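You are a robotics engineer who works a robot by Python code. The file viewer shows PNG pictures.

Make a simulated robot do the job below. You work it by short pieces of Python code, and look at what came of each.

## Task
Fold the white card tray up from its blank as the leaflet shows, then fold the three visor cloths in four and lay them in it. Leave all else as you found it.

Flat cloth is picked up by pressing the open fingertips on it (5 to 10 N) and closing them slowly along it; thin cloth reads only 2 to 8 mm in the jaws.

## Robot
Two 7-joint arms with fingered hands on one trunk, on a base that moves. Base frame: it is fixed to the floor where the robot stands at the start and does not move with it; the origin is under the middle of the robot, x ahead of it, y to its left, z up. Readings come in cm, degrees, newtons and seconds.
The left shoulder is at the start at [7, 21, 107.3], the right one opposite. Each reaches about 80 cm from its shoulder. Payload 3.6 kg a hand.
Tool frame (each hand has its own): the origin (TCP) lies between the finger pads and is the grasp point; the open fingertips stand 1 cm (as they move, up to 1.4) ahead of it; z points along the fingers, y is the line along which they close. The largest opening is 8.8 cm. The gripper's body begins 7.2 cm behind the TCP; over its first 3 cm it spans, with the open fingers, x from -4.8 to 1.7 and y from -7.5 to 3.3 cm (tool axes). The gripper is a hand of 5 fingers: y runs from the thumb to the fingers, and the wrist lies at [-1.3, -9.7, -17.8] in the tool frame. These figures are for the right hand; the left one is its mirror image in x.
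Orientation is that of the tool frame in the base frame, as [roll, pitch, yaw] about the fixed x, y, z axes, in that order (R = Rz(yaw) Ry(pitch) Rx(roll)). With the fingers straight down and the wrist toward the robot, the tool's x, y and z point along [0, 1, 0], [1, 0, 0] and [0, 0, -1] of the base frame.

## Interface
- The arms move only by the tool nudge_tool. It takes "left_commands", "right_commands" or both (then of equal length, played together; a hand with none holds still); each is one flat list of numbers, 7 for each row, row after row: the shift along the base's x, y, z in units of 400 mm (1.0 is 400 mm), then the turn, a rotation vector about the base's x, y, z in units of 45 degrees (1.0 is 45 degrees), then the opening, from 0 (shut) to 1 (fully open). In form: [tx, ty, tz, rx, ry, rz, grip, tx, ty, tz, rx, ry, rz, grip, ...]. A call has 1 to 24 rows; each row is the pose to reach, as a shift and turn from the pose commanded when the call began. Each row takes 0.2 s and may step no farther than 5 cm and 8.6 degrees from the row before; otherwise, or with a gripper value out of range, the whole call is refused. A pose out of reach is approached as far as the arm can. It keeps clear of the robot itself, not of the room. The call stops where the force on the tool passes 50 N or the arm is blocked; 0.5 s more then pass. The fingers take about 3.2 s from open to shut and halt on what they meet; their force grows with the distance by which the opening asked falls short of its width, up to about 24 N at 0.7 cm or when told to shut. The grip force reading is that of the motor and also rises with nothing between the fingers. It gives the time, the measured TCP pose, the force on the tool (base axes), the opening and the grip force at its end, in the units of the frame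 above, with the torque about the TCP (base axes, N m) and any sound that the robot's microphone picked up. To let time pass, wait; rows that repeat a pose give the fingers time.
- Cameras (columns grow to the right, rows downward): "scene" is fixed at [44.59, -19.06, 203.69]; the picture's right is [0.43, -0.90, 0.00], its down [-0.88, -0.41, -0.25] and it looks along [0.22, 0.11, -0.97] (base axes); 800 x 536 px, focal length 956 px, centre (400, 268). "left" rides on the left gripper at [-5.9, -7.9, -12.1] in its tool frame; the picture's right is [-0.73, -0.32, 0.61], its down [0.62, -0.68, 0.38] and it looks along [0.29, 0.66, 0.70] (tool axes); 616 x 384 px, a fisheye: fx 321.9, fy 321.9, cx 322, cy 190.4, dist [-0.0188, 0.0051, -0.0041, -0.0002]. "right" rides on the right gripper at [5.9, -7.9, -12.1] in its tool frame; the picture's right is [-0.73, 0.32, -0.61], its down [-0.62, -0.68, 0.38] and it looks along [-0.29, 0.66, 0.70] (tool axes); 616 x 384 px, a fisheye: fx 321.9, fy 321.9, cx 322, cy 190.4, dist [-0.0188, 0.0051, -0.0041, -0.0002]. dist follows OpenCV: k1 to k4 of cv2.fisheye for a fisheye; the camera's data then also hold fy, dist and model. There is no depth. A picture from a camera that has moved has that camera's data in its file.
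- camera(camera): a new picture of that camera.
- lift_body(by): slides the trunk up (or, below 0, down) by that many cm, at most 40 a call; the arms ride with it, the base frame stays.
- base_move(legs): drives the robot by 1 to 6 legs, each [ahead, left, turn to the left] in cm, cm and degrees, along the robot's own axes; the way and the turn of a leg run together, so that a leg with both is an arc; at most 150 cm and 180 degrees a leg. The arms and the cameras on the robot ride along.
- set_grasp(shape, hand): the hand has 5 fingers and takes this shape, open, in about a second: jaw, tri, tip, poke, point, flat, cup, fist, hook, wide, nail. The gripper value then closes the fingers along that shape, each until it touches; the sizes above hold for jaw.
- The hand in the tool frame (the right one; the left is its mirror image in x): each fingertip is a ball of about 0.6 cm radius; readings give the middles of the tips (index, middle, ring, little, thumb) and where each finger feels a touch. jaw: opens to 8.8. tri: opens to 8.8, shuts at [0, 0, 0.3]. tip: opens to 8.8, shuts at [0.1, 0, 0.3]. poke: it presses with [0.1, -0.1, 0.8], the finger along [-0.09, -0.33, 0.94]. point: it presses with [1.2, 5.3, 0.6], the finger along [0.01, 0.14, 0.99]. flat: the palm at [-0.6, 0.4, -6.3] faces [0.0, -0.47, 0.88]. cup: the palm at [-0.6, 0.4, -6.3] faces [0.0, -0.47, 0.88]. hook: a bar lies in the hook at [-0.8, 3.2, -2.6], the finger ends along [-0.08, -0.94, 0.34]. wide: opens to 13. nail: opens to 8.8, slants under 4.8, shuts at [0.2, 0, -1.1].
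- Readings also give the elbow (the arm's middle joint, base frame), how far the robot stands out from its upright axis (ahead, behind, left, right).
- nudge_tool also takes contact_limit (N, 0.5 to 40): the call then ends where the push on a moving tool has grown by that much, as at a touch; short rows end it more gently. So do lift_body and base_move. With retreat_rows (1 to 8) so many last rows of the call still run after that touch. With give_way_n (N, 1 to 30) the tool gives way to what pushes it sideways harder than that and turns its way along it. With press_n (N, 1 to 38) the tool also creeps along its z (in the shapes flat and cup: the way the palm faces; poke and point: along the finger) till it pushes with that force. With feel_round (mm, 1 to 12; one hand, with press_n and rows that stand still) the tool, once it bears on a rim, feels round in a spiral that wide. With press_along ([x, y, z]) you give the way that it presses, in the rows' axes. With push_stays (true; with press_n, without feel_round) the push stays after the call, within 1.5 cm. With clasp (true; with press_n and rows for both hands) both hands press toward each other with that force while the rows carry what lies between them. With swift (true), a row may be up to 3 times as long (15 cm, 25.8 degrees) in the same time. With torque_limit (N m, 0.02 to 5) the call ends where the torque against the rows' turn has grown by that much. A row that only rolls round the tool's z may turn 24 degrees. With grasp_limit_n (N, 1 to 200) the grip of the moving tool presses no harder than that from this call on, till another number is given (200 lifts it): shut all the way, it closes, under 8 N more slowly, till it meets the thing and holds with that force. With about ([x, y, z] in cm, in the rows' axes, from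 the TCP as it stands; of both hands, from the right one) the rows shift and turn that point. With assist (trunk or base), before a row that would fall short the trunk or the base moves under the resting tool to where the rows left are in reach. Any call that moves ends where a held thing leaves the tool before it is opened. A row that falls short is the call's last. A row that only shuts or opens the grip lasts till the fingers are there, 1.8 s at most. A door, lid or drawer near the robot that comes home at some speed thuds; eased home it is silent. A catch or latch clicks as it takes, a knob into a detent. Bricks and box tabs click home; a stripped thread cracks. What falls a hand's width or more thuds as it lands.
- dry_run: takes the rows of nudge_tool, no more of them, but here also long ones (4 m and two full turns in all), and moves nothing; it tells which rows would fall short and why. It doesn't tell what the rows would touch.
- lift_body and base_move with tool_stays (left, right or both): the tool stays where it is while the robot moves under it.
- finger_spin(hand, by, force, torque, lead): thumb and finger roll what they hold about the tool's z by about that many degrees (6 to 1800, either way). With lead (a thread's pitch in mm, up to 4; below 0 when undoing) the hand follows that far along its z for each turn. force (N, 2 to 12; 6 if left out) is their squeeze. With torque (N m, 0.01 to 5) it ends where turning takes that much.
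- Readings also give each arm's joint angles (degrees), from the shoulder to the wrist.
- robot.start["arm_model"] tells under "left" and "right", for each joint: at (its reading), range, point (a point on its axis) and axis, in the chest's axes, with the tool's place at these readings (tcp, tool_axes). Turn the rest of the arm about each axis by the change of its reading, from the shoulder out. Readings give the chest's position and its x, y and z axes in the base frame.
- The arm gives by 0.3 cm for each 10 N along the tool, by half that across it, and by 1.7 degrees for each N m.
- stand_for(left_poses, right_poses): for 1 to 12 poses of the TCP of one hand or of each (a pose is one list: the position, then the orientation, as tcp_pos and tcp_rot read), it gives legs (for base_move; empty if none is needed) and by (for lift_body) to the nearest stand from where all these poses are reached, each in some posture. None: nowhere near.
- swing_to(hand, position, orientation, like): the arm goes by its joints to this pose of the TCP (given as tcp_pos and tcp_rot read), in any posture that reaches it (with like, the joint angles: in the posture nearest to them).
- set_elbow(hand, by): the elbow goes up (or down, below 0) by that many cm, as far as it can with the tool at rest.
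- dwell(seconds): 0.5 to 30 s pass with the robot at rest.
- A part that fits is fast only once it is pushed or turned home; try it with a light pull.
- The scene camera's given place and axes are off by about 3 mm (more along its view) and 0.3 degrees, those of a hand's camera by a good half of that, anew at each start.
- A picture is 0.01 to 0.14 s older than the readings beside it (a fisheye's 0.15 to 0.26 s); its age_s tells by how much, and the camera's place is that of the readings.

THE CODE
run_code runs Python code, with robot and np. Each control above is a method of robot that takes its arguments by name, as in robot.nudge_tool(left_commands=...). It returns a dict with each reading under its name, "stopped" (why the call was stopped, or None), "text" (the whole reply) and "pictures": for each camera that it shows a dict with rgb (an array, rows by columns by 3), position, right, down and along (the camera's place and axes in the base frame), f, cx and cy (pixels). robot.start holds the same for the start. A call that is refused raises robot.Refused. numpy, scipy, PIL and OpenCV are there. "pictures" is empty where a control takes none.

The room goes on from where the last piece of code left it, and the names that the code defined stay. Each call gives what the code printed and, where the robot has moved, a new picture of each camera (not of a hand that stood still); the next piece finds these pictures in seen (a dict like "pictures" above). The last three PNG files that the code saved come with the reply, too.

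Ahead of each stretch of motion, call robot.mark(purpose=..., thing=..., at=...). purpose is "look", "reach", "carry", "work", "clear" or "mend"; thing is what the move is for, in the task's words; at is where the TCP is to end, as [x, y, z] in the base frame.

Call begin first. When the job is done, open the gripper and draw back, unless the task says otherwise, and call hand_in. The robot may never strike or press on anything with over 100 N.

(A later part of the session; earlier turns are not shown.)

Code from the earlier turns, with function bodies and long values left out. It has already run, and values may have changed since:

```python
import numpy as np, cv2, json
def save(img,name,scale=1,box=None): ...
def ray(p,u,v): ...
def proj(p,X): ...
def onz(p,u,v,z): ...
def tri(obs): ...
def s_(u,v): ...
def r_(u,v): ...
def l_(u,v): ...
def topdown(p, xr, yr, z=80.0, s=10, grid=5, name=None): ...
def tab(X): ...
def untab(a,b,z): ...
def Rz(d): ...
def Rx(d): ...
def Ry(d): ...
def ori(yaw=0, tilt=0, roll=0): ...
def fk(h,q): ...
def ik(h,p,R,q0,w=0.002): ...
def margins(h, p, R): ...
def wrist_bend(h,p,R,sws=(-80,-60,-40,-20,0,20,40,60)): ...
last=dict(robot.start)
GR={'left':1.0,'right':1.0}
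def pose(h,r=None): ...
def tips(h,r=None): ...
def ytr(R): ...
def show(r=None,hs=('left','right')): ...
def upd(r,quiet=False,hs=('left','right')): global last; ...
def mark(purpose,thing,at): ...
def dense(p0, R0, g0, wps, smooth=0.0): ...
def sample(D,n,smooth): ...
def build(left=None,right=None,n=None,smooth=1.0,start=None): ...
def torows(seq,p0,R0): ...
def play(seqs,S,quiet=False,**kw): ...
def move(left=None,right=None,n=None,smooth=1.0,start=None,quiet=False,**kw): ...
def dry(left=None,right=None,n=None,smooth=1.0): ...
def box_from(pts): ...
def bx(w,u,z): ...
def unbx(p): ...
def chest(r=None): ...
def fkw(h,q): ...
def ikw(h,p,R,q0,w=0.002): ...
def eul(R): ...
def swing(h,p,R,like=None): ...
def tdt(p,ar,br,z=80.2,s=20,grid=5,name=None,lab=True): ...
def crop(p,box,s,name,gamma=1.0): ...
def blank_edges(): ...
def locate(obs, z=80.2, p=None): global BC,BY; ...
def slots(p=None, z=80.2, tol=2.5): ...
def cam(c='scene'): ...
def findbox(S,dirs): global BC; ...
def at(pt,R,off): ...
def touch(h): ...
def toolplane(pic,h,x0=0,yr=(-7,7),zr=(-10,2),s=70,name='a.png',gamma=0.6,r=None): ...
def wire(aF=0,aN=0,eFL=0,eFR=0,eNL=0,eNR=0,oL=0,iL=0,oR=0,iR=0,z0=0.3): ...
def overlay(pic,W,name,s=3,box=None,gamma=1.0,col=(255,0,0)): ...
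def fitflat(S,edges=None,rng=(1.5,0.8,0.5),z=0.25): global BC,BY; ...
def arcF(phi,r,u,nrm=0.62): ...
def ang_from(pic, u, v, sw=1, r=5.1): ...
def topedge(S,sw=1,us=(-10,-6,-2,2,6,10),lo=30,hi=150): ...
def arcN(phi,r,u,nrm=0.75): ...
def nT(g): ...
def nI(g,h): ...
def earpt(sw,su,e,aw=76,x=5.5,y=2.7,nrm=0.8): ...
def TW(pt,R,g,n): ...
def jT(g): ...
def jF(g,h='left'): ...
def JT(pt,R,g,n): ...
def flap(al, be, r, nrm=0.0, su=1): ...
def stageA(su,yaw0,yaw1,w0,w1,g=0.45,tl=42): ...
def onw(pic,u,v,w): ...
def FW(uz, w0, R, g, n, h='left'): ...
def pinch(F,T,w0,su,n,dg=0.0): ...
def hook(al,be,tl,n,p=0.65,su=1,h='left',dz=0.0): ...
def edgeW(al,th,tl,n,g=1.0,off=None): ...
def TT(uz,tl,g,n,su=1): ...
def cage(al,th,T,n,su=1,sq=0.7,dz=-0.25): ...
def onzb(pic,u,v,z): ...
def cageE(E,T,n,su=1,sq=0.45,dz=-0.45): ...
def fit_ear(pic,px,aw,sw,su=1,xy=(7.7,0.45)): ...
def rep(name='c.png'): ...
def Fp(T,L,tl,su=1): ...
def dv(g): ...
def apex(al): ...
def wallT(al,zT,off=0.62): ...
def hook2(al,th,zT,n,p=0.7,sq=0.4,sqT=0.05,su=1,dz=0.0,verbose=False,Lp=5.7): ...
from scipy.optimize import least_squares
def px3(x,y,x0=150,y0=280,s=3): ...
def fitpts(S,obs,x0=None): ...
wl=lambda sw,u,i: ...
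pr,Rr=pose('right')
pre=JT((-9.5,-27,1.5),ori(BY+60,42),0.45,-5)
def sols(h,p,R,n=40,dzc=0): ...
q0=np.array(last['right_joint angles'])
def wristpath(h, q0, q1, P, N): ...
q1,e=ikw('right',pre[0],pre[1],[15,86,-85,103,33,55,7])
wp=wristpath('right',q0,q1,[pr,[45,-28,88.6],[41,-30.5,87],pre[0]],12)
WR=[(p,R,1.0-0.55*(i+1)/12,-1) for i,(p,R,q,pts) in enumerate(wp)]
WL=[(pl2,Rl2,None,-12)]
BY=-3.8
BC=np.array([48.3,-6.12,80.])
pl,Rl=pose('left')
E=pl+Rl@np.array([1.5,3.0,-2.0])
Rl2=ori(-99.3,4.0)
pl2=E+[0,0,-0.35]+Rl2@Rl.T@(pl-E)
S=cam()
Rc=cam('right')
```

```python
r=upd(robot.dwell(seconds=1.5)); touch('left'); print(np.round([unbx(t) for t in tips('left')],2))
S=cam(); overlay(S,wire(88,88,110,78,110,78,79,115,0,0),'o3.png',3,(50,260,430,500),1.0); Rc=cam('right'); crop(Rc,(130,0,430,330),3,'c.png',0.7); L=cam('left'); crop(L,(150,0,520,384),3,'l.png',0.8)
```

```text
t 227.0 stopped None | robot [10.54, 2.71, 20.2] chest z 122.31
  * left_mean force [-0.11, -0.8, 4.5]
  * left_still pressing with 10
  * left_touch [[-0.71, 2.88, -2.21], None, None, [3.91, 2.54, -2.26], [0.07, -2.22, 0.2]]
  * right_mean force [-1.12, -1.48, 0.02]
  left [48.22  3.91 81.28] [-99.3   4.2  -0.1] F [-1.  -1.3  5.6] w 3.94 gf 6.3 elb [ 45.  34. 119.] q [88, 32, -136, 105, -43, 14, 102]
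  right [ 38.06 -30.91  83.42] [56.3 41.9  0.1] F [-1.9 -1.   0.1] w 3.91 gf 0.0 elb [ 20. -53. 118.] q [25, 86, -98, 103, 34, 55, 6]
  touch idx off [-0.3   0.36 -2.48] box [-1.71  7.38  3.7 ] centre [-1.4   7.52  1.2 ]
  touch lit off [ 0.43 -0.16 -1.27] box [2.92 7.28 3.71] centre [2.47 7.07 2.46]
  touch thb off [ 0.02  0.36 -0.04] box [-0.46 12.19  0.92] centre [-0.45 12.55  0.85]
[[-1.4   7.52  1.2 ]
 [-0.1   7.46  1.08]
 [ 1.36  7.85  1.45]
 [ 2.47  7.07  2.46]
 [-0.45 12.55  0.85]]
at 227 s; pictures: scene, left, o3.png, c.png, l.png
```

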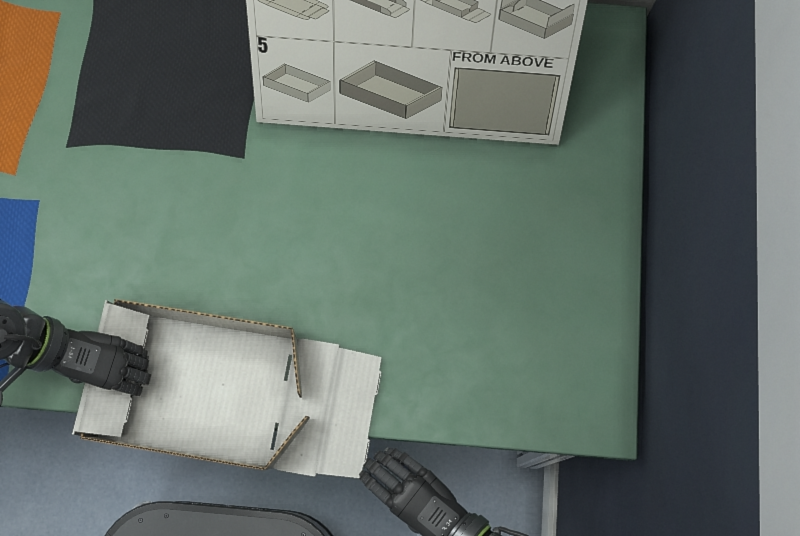

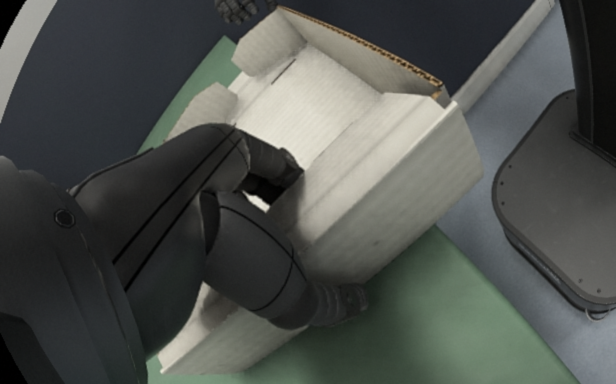

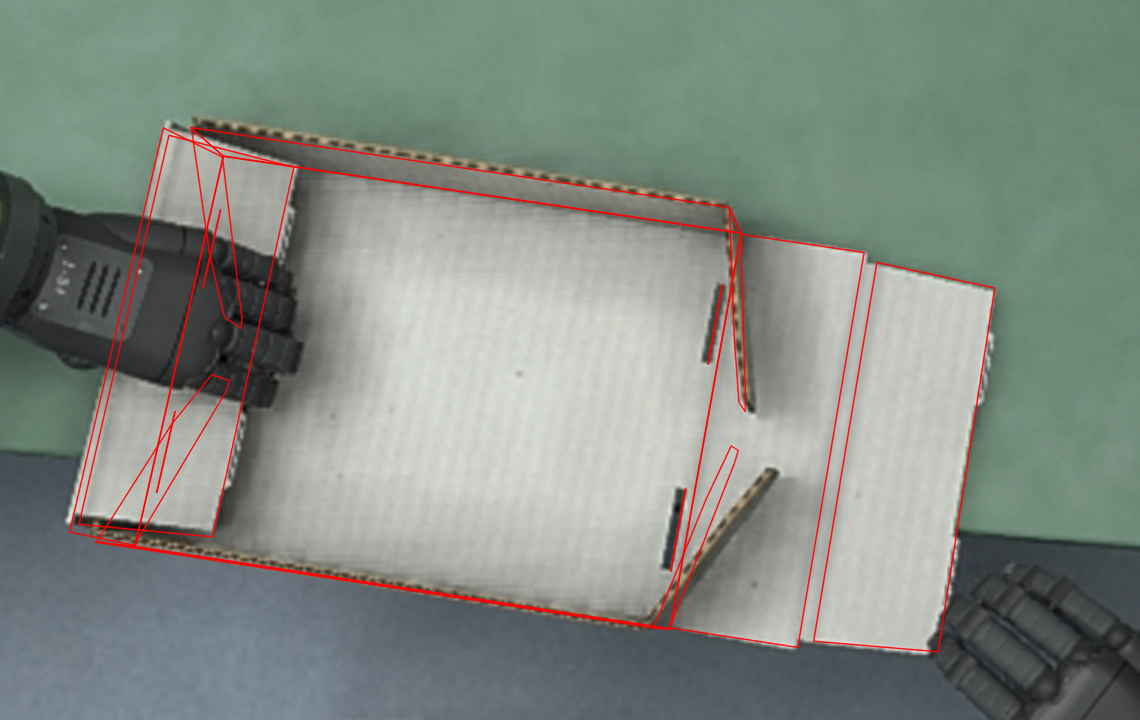

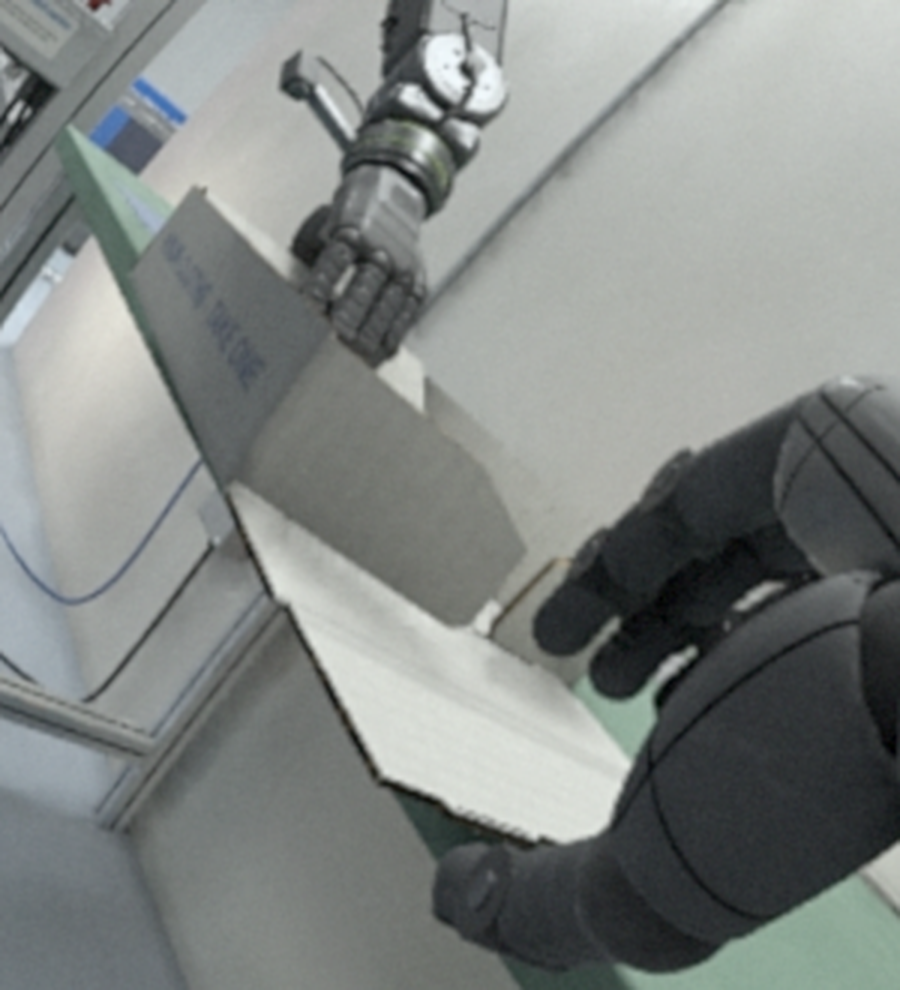

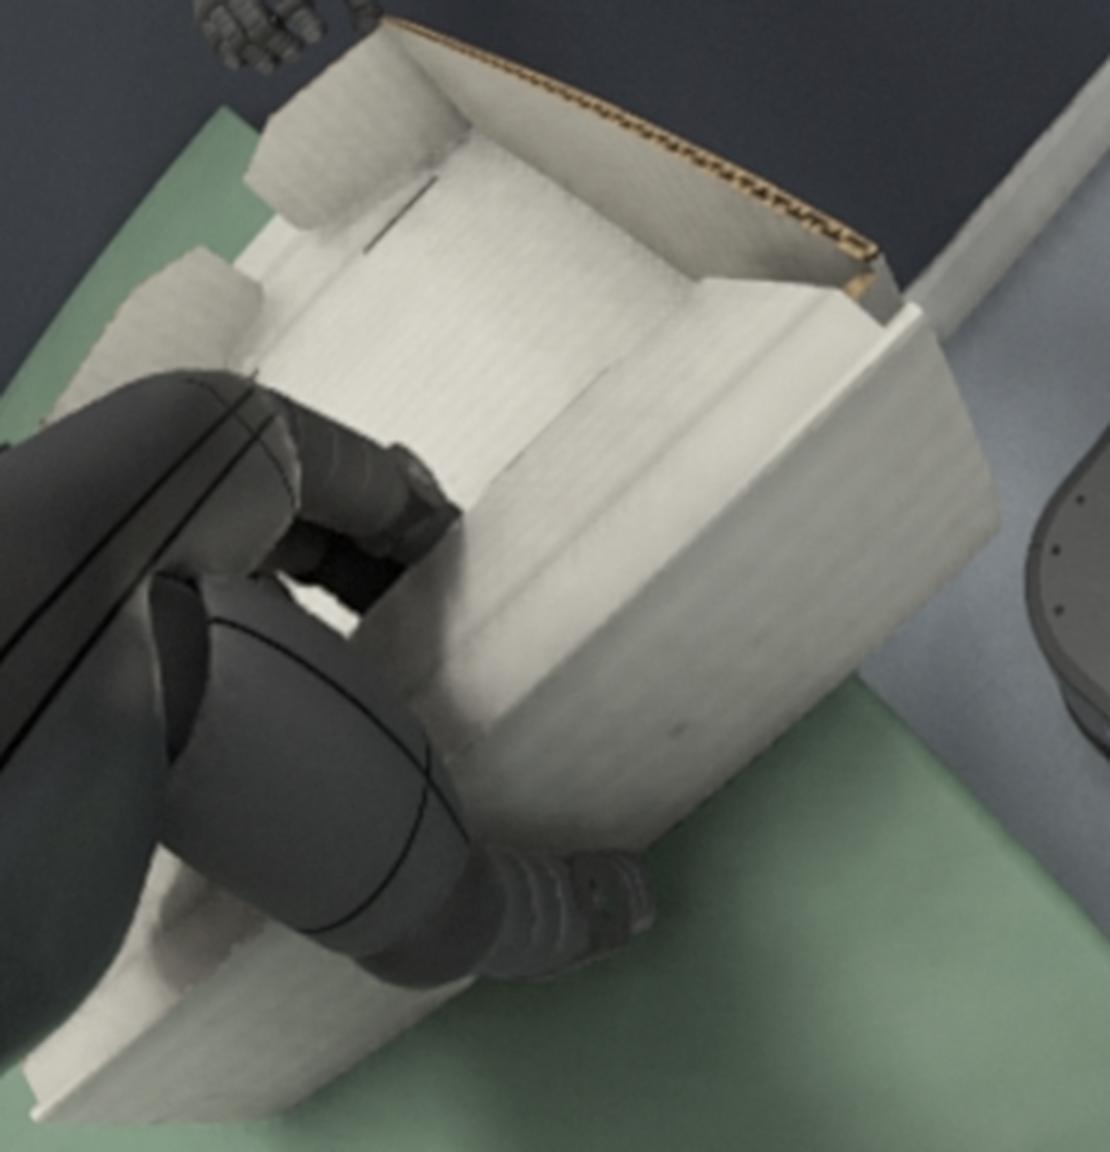

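```python
fitflat(S,[((8.5,-12.8),(8.5,-16.8)),((8.1,-17.8),(7.8,-22.7)),((7.7,-22.86),(6.4,-22.86)),((2.5,-22.86),(-2.5,-22.86)),((-8.5,-13.5),(-8.5,-16.8)),((-8.1,-17.8),(-7.85,-22.0))],rng=(0.8,0.5))
def onw(pic,u,v,w):
    o,d=ray(pic,u,v); o=unbx(tab(o)); d=Rz(BY).T@tab(d); return o+d*(w-o[0])/d[0]
for nm,xy,w in [('floor corner',(998,525),-8.5),('outer top corner',(918,308),-8.5),('notch',(885,325),-8.15),('kink',(840,290),-8.15),('free corner',(697,280),-7.8),('wall top corner',(877,250),-8.7),('tab',(608,370),-6.2)]:
    print(nm,onw(L,*px3(*xy,150,0),w).round(2))
print('far',topedge(S,us=(-6,0,6)),'near',topedge(S,-1,us=(-6,0,6)))
crop(L,(380,60,480,160),10,'l.png',1.3)
```

```text
box [48.56 -6.04 80.  ] -4.83 29 pts, res 0.046
floor corner [-8.5  12.54  1.66]
outer top corner [-8.5  13.5   6.72]
notch [-8.15 13.51  6.87]
kink [-8.15 12.92  6.96]
free corner [-7.8  8.6  4.9]
wall top corner [-8.7  12.79  6.88]
tab [-6.2  13.81  8.73]
far [(-6, 88.0), (0, 88.5), (6, 88.5)] near [(-6, 87.5), (0, 87.0), (6, 87.0)]
at 227 s; pictures: l.png
```

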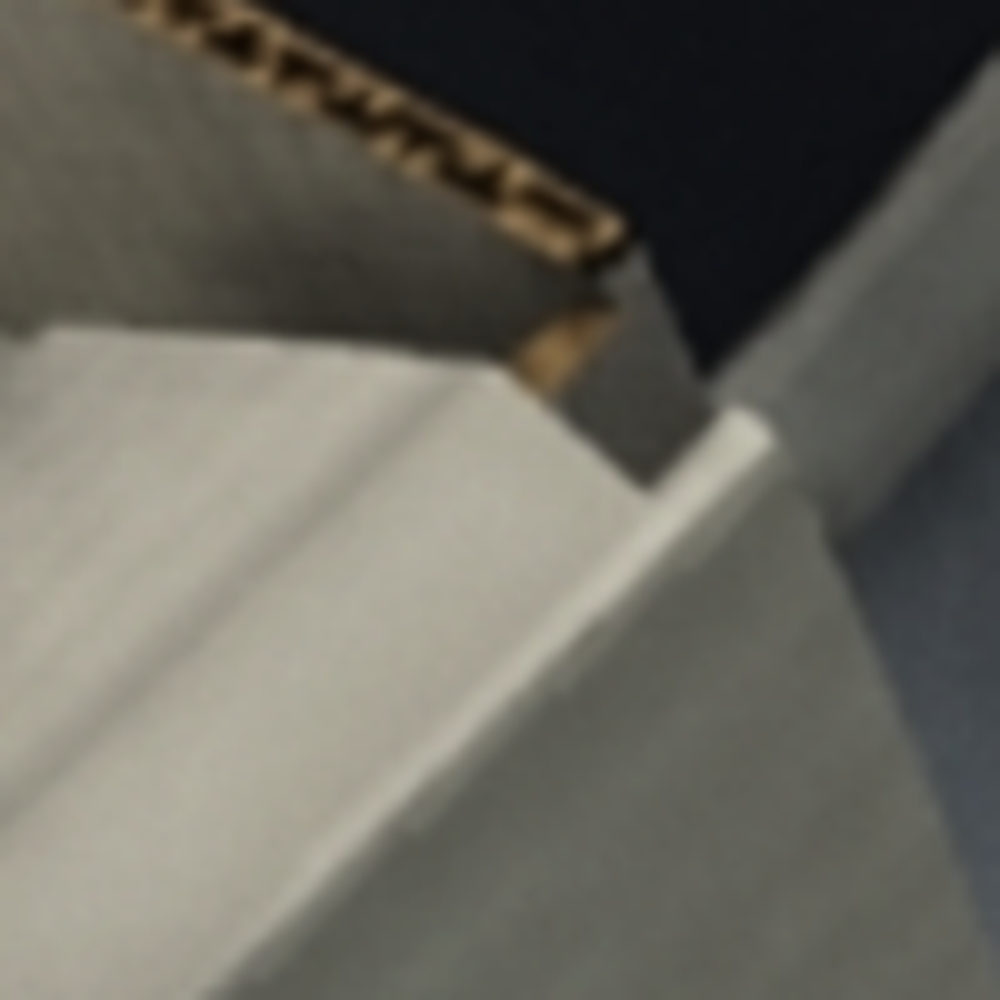

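```python
def ears2(e,n,x=6.6,z=2.5,roll=0,wmin=2.5,du=0):
    a=np.radians(e); w=max(8.6-x*np.sin(a)+0.7*np.cos(a),wmin); u=-11.3-x*np.cos(a)-0.7*np.sin(a)+du
    R=ori(BY,0,roll); g=(2*w-1.3)/8.75
    return (at(bx(0,u,z),R,[0.25,0,0.28]),R,min(g,1),n)
print(ori(0,0,10)[:,2])
W=[(bx(-4.0,-21.5,4.3),ori(BY+28,18),0.45,-6),ears2(58,-5,du=-1.0,wmin=2.7),ears2(90,-2),ears2(115,-2),ears2(130,-2),ears2(140,-2)]
for w in W: print(unbx(w[0]).round(2),round(w[2],2))
d=dry(right=W)
if d['text'].startswith('every'):
    mark('work','white card tray: right ears',W[-1][0])
    r=move(right=W); show(hs=('left',)); touch('right'); touch('left')
    S=cam(); overlay(S,wire(88,88,90,140,90,140,79,127,0,0),'o3.png',3,(50,260,430,500),1.0)
```

```text
[ 0.          0.17364818 -0.98480775]
[ -4.  -21.5   4.3] 0.45
[ -0.   -16.64   2.78] 0.62
[  0.   -12.25   2.78] 0.42
[ 0.   -9.4   2.78] 0.42
[ 0.   -7.84  2.78] 0.56
[-0.   -6.94  2.78] 0.72
19 rows: right hand would fall short: row 9, 10, 11, 12, 13, 14, 15, 16, 17, 18, 19 (row 9: joint 5 at its end (1 is at the shoulder); short by 0.5 cm and 2.0 degrees; another posture of the arm reaches the last pose; with assist the robot looks for a place from which the rows are in reach)
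right fingertips at the last pose, as now bent (base frame): [[51.7, 5.9, 82.5], [52.2, 4.6, 82.5], [52.7, 3.3, 82.8], [53.2, 2.1, 83.8], [47.0, 4.0, 82.6]]
at 227 s; pictures: scene
```

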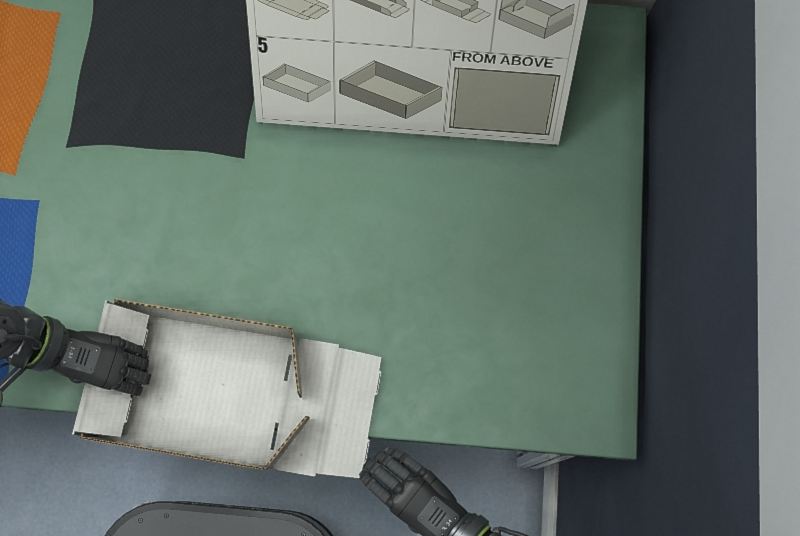

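```python
def ears2(e,n,x=6.6,z=2.7,roll=25,wmin=2.5,du=0):
    a=np.radians(e); w=max(8.6-x*np.sin(a)+0.7*np.cos(a),wmin); u=-11.3-x*np.cos(a)-0.7*np.sin(a)+du
    R=ori(BY,0,roll); g=(2*w-1.3)/8.75
    return (at(bx(0,u,z),R,[0.25,0,0.28]),R,min(g,1),n)
def track(h,W,q=None):
    q=np.array(last[h+'_joint angles']) if q is None else q
    for w in W:
        q,e=ikw(h,w[0],w[1],q,0.01); print(q.round(0),round(e,2),fkw(h,q)[2][3].round(0))
for roll in (15,25,35):
    W=[(bx(-4.0,-21.5,4.3),ori(BY+28,18,roll*0.7),0.45,-6),ears2(58,-5,du=-1.0,wmin=2.7,roll=roll)]+[ears2(e,-2,roll=roll) for e in (90,115,130,140,152)]
    print(roll); track('right',W); d=dry(right=W)
```

```text
15
[ 32.  89. -94. 128. 115.  23. -46.] 0.14 [ 20. -53. 119.]
[  83.   64. -145.  130.  162.   51.  -46.] 2.39 [ 32. -50. 118.]
[  82.   55. -145.  131.  162.   58.  -40.] 3.36 [ 36. -47. 117.]
[  81.   49. -145.  130.  162.   62.  -37.] 4.2 [ 39. -45. 117.]
[  80.   46. -145.  130.  162.   64.  -35.] 4.72 [ 40. -44. 116.]
[  80.   45. -145.  130.  162.   65.  -34.] 5.03 [ 40. -43. 116.]
[  80.   43. -145.  129.  162.   66.  -33.] 5.36 [ 41. -42. 116.]
21 rows: right hand would fall short: row 11, 12, 13, 14, 15, 16, 17, 18, 19, 20, 21 (row 11: joint 3, 5 at its end (1 is at the shoulder); short by 1.3 cm and 6.0 degrees; another posture of the arm reaches the last pose; with assist the robot looks for a place from which the rows are in reach)
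right fingertips at the last pose, as now bent (base frame): [[51.5, 6.8, 82.8], [52.0, 5.5, 82.4], [52.5, 4.1, 82.4], [53.0, 2.7, 83.0], [46.7, 4.9, 82.8]]
25
[ 31.  89. -92. 124.  92.  17. -18.] 0.11 [ 20. -53. 119.]
[  82.   70. -140.  128.  162.   38.  -43.] 0.15 [ 30. -51. 118.]
[  85.   57. -145.  129.  162.   48.  -34.] 0.4 [ 36. -48. 118.]
[  84.   50. -145.  129.  162.   54.  -30.] 1.06 [ 38. -45. 118.]
[  83.   47. -145.  129.  162.   56.  -28.] 1.49 [ 40. -44. 117.]
[  83.   45. -145.  128.  162.   57.  -27.] 1.76 [ 40. -43. 117.]
[  83.   43. -145.  128.  162.   58.  -26.] 2.04 [ 41. -42. 117.]
21 rows: right hand would fall short: row 15, 16, 17, 18, 19, 20, 21 (row 15: joint 3, 5 at its end (1 is at the shoulder); short by 1.3 cm and 0.0 degrees; another posture of the arm reaches the last pose; with assist the robot looks for a place from which the rows are in reach)
right fingertips at the last pose, as now bent (base frame): [[51.5, 6.8, 82.8], [51.9, 5.6, 82.2], [52.4, 4.2, 81.9], [53.0, 2.7, 82.3], [46.7, 4.9, 82.7]]
35
[ 32.  88. -91. 120.  62.  17.  17.] 0.03 [ 20. -53. 119.]
[  61.   76. -118.  123.  150.   25.  -34.] 0.11 [ 26. -52. 116.]
[  62.   69. -119.  126.  157.   34.  -38.] 0.01 [ 29. -50. 115.]
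[  62.   64. -119.  126.  160.   39.  -39.] 0.0 [ 31. -49. 114.]
[  62.   61. -119.  126.  161.   42.  -40.] 0.0 [ 32. -48. 113.]
[  62.   59. -119.  126.  162.   44.  -40.] 0.0 [ 33. -48. 113.]
[  64.   57. -121.  126.  162.   46.  -38.] 0.01 [ 34. -47. 113.]
21 rows: every row is in reach
right fingertips at the last pose, as now bent (base frame): [[51.5, 6.7, 82.9], [51.9, 5.7, 82.1], [52.4, 4.4, 81.5], [52.9, 2.9, 81.6], [46.7, 4.9, 82.7]]
at 227 s; pictures: scene
```

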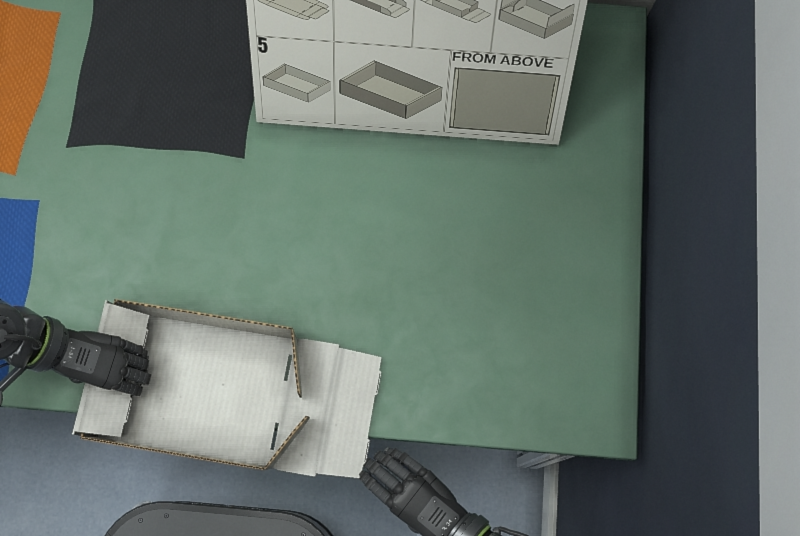

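```python
roll=36
W=[(bx(-4.0,-21.5,4.3),ori(BY+28,18,roll*0.7),0.5,-6),ears2(58,-4,du=-1.0,wmin=2.7,roll=roll)]+[ears2(e,-2,roll=roll) for e in (90,115,130,142)]
d=dry(right=W)
if d['text'].startswith('every'):
    mark('work','white card tray: right ears',W[-1][0])
    r=move(right=W); show(hs=('left',)); touch('right'); touch('left'); print(np.round([unbx(t) for t in tips('right')],2))
    S=cam(); overlay(S,wire(88,88,90,140,90,140,79,127,0,0),'o3.png',3,(50,260,430,500),1.0)
```

```text
18 rows: every row is in reach
right fingertips at the last pose, as now bent (base frame): [[51.7, 6.0, 82.9], [52.1, 5.0, 82.1], [52.6, 3.7, 81.5], [53.1, 2.2, 81.5], [46.9, 4.2, 82.7]]
t 231.7 stopped None | robot [10.53, 2.71, 20.2] chest z 122.31
  * left_still pressing with 10
  * left_touch [[-0.68, 2.93, -2.2], None, None, [3.89, 2.63, -2.16], [-0.27, -2.53, 0.61]]
  * right_touch [[0.87, 4.74, 0.78], None, None, None, [0.17, -6.06, 0.42]]
  * right joints allow a turn about the tool's z of [0.0, -30.0]
  right [ 47.98 -12.98  82.78] [-4.7 -0.2 35.7] F [-1.7 -1.9 -0.8] w 7.28 gf 9.8 elb [ 31. -48. 111.] q [53, 61, -108, 126, 164, 42, -46]
t 231.7 stopped None | robot [10.53, 2.71, 20.2] chest z 122.31
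  * left_still pressing with 10
  * left_touch [[-0.68, 2.93, -2.2], None, None, [3.89, 2.63, -2.16], [-0.27, -2.53, 0.61]]
  * right_touch [[0.87, 4.74, 0.78], None, None, None, [0.17, -6.06, 0.42]]
  * right joints allow a turn about the tool's z of [0.0, -30.0]
  left [48.25  3.93 81.2 ] [-99.5   4.   -0.1] F [-0.5 -1.   9.9] w 3.81 gf 3.6 elb [ 45.  34. 119.] q [88, 32, -136, 105, -44, 14, 102]
  touch idx off [0.38 0.45 0.53] box [ 4.74 -5.8   2.64] centre [ 4.29 -6.41  2.85]
  touch thb off [ 0.28 -0.73  0.36] box [-6.06 -6.6   2.56] centre [-5.32 -7.04  2.68]
  touch idx off [-0.2   0.41 -2.61] box [-2.05  7.2   3.6 ] centre [-1.84  7.41  0.97]
  touch lit off [ 0.41 -0.07 -1.17] box [2.53 7.12 3.53] centre [2.1  7.   2.37]
  touch thb off [-0.32  0.05  0.37] box [-1.22 12.4   0.42] centre [-0.9  12.44  0.78]
[[  4.29  -6.41   2.85]
 [  4.08  -7.54   2.02]
 [  4.    -8.78   1.45]
 [  4.12 -10.5    1.64]
 [ -5.32  -7.04   2.68]]
at 232 s; pictures: scene, right, o3.png
```

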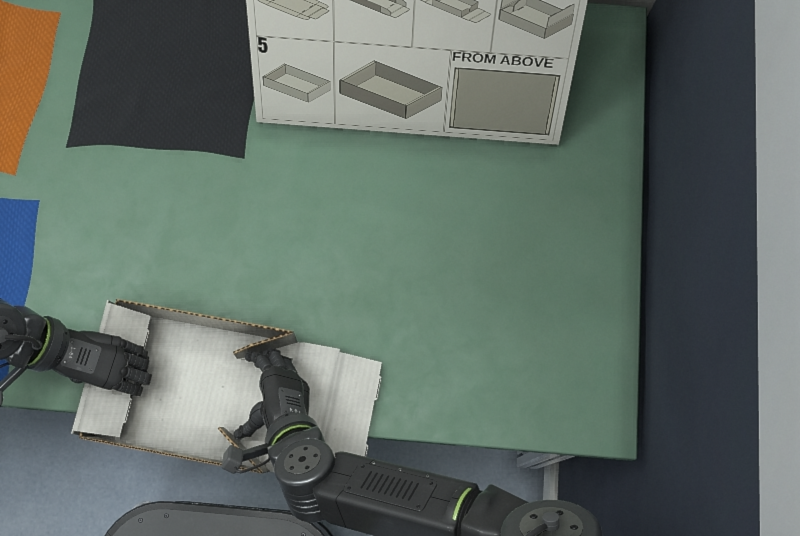

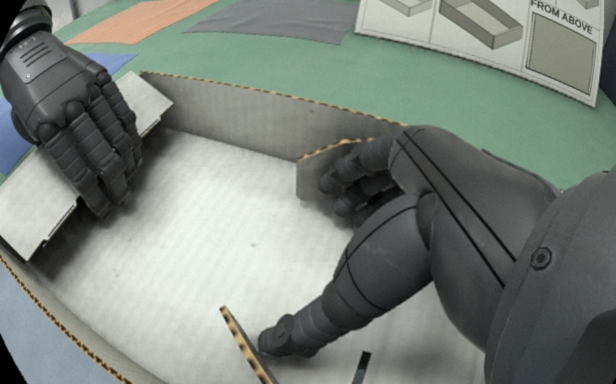

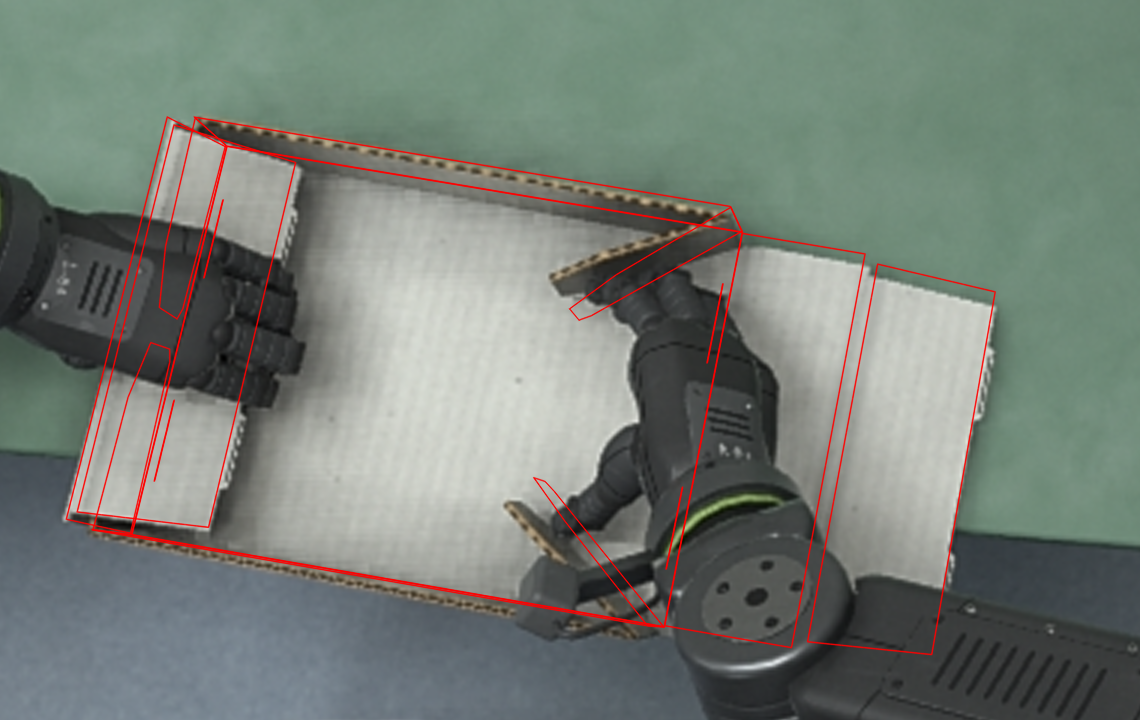

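```python
r=upd(robot.dwell(seconds=12)); S=cam()
fitflat(S,[((8.5,-13.2),(8.5,-16.8)),((8.1,-17.8),(7.8,-22.7)),((7.7,-22.86),(6.4,-22.86)),((2.5,-22.86),(-2.5,-22.86))],rng=(1.0,0.5))
overlay(S,wire(88,88,90,148,90,148,79,127,0,0),'o3.png',3,(50,260,430,500),1.0)
```

```text
t 243.7 stopped None | robot [10.53, 2.71, 20.2] chest z 122.31
  * left_mean force [-0.12, -0.99, 9.9]
  * left_still pressing with 10
  * left_touch [[-0.74, 2.92, -2.17], None, None, [3.88, 2.66, -2.25], [-0.23, -2.62, 0.65]]
  * right_mean force [-0.56, -2.17, -0.47]
  * right_touch [[0.83, 4.32, 0.91], None, None, None, [0.33, -4.62, 0.92]]
  left [48.26  3.94 81.21] [-99.3   3.9  -0.2] F [-0.6 -1.2 10.4] w 3.81 gf 3.1 elb [ 45.  34. 119.] q [88, 32, -136, 105, -43, 14, 102]
  right [ 47.97 -12.97  82.78] [-4.7 -0.3 35.7] F [-1.1 -1.9 -0.6] w 6.82 gf 0.2 elb [ 31. -48. 111.] q [53, 61, -108, 126, 164, 42, -46]
box [48.72 -6.04 80.  ] -4.54 20 pts, res 0.011
at 244 s; pictures: scene, right, o3.png
```

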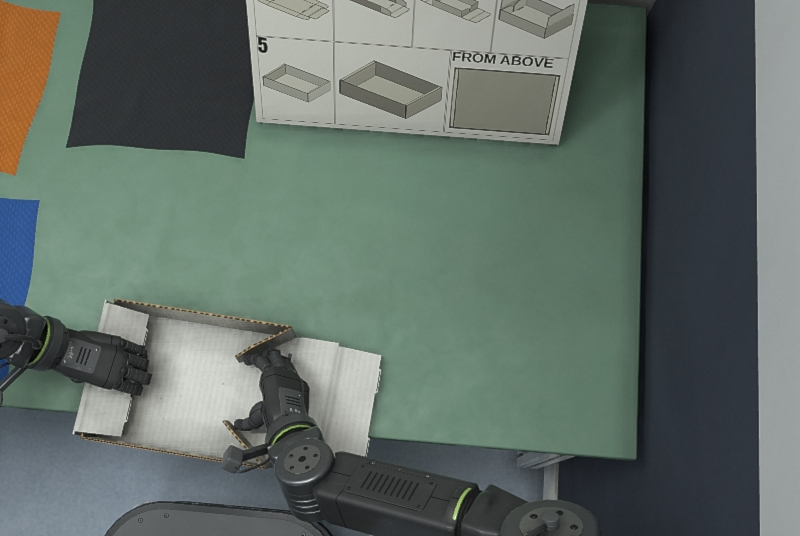

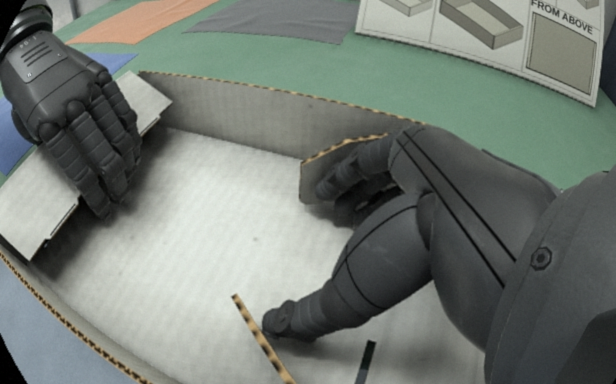

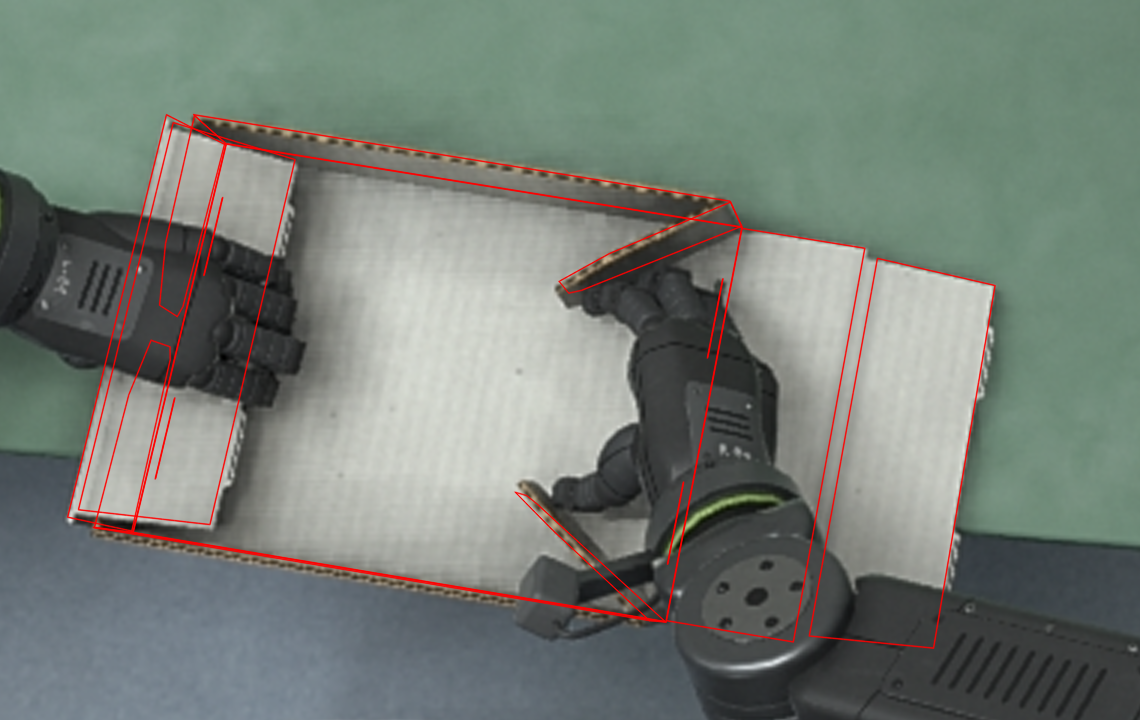

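```python
show(); print(BC,BY,GR)
roll=36
pre=JT((-8.6,-25.6,-0.9),ori(BY+60,42),0.45,-6)
W=[ears2(125,-2,roll=roll),ears2(90,-2,roll=roll),(bx(-0.6,-17.5,3.3),ori(BY+6,4,roll*0.95),0.45,-2),(bx(-4.5,-22.5,4.0),ori(BY+30,20,roll*0.65),0.45,-4),JT((-8.8,-26.2,1.2),ori(BY+52,36,8),0.45,-4),JT((-8.6,-25.4,-1.2),ori(BY+60,42),0.45,-2)]
track('right',W)
d=dry(right=W)
if d['text'].startswith('every'):
    mark('reach','white card tray: right end flap',W[-1][0])
    r=move(right=W); show(hs=('left',)); touch('right'); touch('left'); print(np.round([unbx(t) for t in tips('right')],2))
    S=cam(); fitflat(S,[((8.5,-12.8),(8.5,-16.8)),((8.1,-17.8),(7.8,-22.7)),((7.7,-22.86),(6.4,-22.86)),((2.5,-22.86),(-2.5,-22.86)),((-8.5,-13.5),(-8.5,-16.8)),((-8.1,-17.8),(-7.9,-20.5))],rng=(0.8,0.5))
    overlay(S,wire(88,88,90,85,90,85,79,127,0,0),'o3.png',3,(50,260,430,500),1.0)
```

```text
t 243.7 stopped None | robot [10.53, 2.71, 20.2] chest z 122.31
  * left_mean force [-0.12, -0.99, 9.9]
  * left_still pressing with 10
  * left_touch [[-0.74, 2.92, -2.17], None, None, [3.88, 2.66, -2.25], [-0.23, -2.62, 0.65]]
  * right_mean force [-0.56, -2.17, -0.47]
  * right_touch [[0.83, 4.32, 0.91], None, None, None, [0.33, -4.62, 0.92]]
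  left [48.26  3.94 81.21] [-99.3   3.9  -0.2] F [-0.6 -1.2 10.4] w 3.81 gf 3.1 elb [ 45.  34. 119.] q [88, 32, -136, 105, -43, 14, 102]
  right [ 47.97 -12.97  82.78] [-4.7 -0.3 35.7] F [-1.1 -1.9 -0.6] w 6.82 gf 0.2 elb [ 31. -48. 111.] q [53, 61, -108, 126, 164, 42, -46]
[48.71934568 -6.03730815 80.        ] -4.5385820793920715 {'left': 0.4223755284321542, 'right': 0.7622918252173598}
[  54.   63. -110.  126.  162.   38.  -44.] 0.01 [ 30. -49. 112.]
[  54.   70. -109.  125.  158.   31.  -42.] 0.01 [ 28. -51. 114.]
[  50.   79. -106.  123.  142.   19.  -36.] 0.03 [ 24. -52. 116.]
[  52.   88. -113.  117.   56.   22.   20.] 0.14 [ 20. -53. 119.]
[  47.   86. -117.  106.   39.   46.   11.] 0.01 [ 20. -53. 118.]
[  42.   79. -117.   99.   42.   56.   -0.] 0.01 [ 23. -52. 115.]
16 rows: every row is in reach
right fingertips at the last pose, as now bent (base frame): [[47.2, -10.3, 83.1], [48.6, -10.6, 83.2], [49.9, -11.2, 83.3], [50.9, -12.3, 84.3], [46.2, -16.2, 77.8]]
t 247.6 stopped None | robot [10.53, 2.71, 20.2] chest z 122.31
  * left_still pressing with 10
  * left_touch [[-0.72, 2.92, -2.18], None, None, [3.89, 2.65, -2.19], [-0.18, -2.58, 0.67]]
  * right joints allow a turn about the tool's z of [120.0, -200.0]
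  right [ 39.12 -29.11  80.73] [55.3 42.1  0.1] F [-2.3 -0.8  0.1] w 3.97 gf 0.0 elb [ 21. -52. 115.] q [28, 80, -102, 99, 38, 54, 2]
t 247.6 stopped None | robot [10.53, 2.71, 20.2] chest z 122.31
  * left_still pressing with 10
  * left_touch [[-0.72, 2.92, -2.18], None, None, [3.89, 2.65, -2.19], [-0.18, -2.58, 0.67]]
  * right joints allow a turn about the tool's z of [120.0, -200.0]
  left [48.26  3.93 81.22] [-99.3   3.9  -0.2] F [-0.4 -0.8 10.3] w 3.81 gf 3.6 elb [ 45.  34. 119.] q [88, 32, -136, 105, -43, 14, 102]
  no touch
  touch idx off [-0.25  0.41 -2.51] box [-2.19  7.21  3.6 ] centre [-1.93  7.42  1.06]
  touch lit off [ 0.33  0.11 -1.08] box [2.43 7.09 3.57] centre [2.1  7.16 2.49]
  touch thb off [-0.14  0.04  0.37] box [-1.22 12.44  0.38] centre [-1.07 12.49  0.74]
[[ -7.12 -21.62   2.31]
 [ -5.93 -22.41   2.1 ]
 [ -4.78 -23.24   2.32]
 [ -3.93 -24.4    3.32]
 [ -8.7  -25.34  -1.22]]
box [48.54 -6.03 80.  ] -4.04 27 pts, res 0.034
at 248 s; pictures: scene, right, o3.png
```

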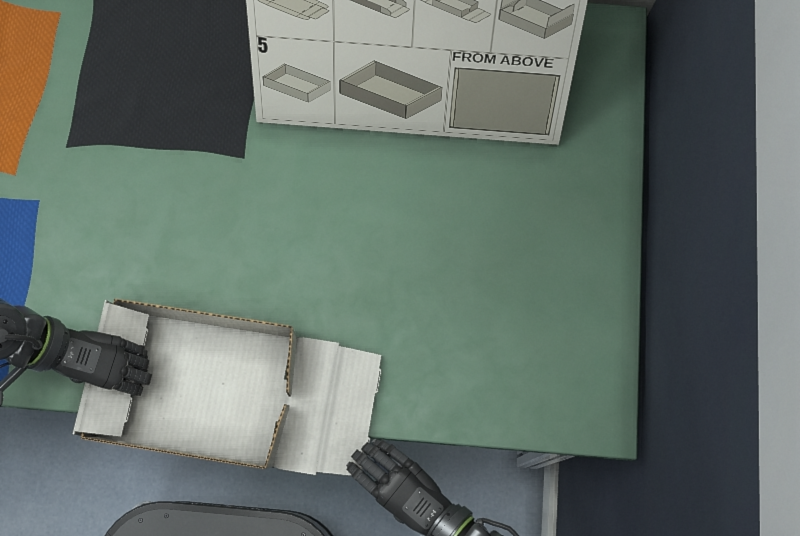

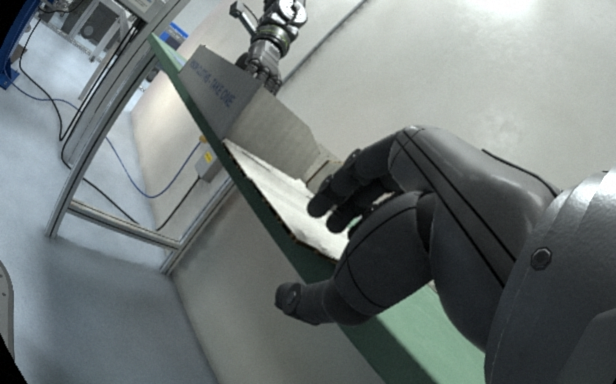

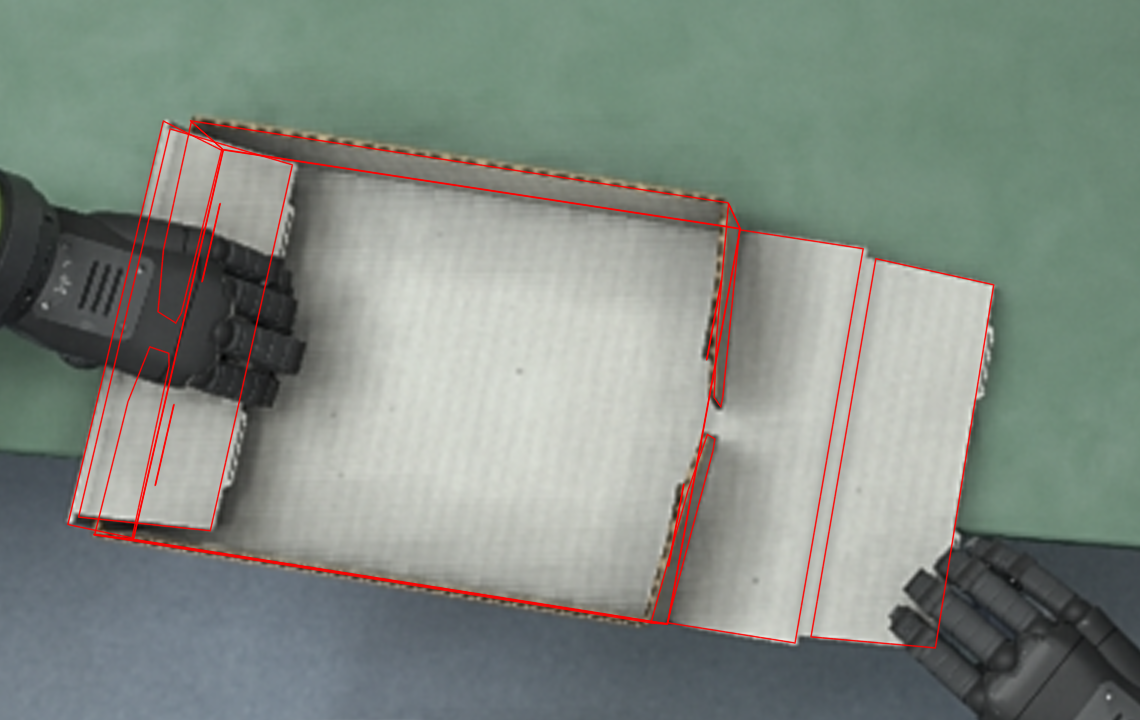

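```python
wR=-5.6
def TH(uz,yaw,tl,g,n,w=None): return JT((wR if w is None else w,-uz[0],uz[1]),ori(BY+yaw,tl),g,n)
W=[TH((22.6,-1.35),60,42,0.45,-3)]
Ls=[(8,3,None),(18,7,None),(30,12,None),(43,16,3.9),(56,19,3.2),(68,21,2.6),(78,23,2.2),(86,25,2.1)]
for i,(al,be,r_) in enumerate(Ls):
    th=al+2*be; s=max(0,i-0.5)/(len(Ls)-1.5)
    q=flap(al,be,5.25)-np.array([0.45 if th<40 else 0.2,1.4 if th<40 else 1.5]) if r_ is None else flap(al,be,r_,0.72)
    W.append(TH(q,60+30*s,42,0.45,-2)); print(th,q.round(2))
track('right',W[::2])
d=dry(right=W)
if d['text'].startswith('every'):
    mark('work','white card tray: right end wall',W[4][0])
    r=move(right=W[:5]); show(hs=('left',)); touch('right'); touch('left')
    S=cam(); overlay(S,wire(88,88,90,85,90,85,79,127,43,32),'o3.png',3,(50,260,430,500),1.0)
```

```text
14 [22.19  0.95]
32 [21.29  3.53]
54 [19.61  6.09]
75 [17.55  8.03]
94 [15.24  8.56]
110 [13.38  8.56]
124 [11.92  8.37]
136 [10.69  8.19]
[  32.   76. -100.   99.   39.   49.    4.] 0.0 [ 23. -52. 113.]
[ 35.  83. -99. 110.  35.  43.   8.] 0.01 [ 21. -53. 117.]
[ 42.  85. -97. 118.  20.  36.  24.] 0.02 [ 21. -53. 118.]
[ 49.  79. -99. 118.   8.  34.  35.] 0.01 [ 24. -52. 116.]
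[  55.   73. -103.  115.   -1.   37.   44.] 0.01 [ 27. -51. 115.]
19 rows: every row is in reach
right fingertips at the last pose, as now bent (base frame): [[43.7, 3.2, 91.7], [45.0, 3.6, 91.6], [46.4, 3.9, 91.8], [47.8, 3.7, 92.8], [45.3, -0.5, 88.2]]
t 250.2 stopped None | robot [10.53, 2.71, 20.2] chest z 122.31
  * left_still pressing with 10
  * left_touch [[-0.86, 2.6, 0.93], None, None, [4.02, 2.53, -2.25], [-0.13, -2.58, 0.61]]
  * right_touch [None, None, None, None, [0.18, -2.0, 0.44]]
  * right joints allow a turn about the tool's z of [80.0, -180.0]
  right [ 42.45 -21.56  89.9 ] [67.7 41.7 -0.3] F [-1.9 -3.3 -1.5] w 3.88 gf 0.1 elb [ 21. -53. 118.] q [41, 86, -95, 118, 20, 36, 23]
t 250.2 stopped None | robot [10.53, 2.71, 20.2] chest z 122.31
  * left_still pressing with 10
  * left_touch [[-0.86, 2.6, 0.93], None, None, [4.02, 2.53, -2.25], [-0.13, -2.58, 0.61]]
  * right_touch [None, None, None, None, [0.18, -2.0, 0.44]]
  * right joints allow a turn about the tool's z of [80.0, -180.0]
  left [48.26  3.92 81.26] [-99.3   4.5  -0.2] F [-0.2  1.1 10.7] w 3.78 gf 2.5 elb [ 45.  34. 119.] q [88, 33, -135, 104, -43, 14, 102]
  touch thb off [0.19 0.51 0.26] box [ -5.53 -17.01   8.24] centre [ -5.52 -17.59   8.1 ]
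  touch idx off [-0.39  0.09  0.6 ] box [-2.08  7.33  0.54] centre [-1.68  7.43  1.13]
  touch lit off [ 0.46 -0.01 -1.14] box [2.82 7.2  3.69] centre [2.35 7.14 2.55]
  touch thb off [-0.09  0.04  0.31] box [-0.88 12.43  0.45] centre [-0.78 12.49  0.76]
at 250 s; pictures: scene, right, o3.png
```

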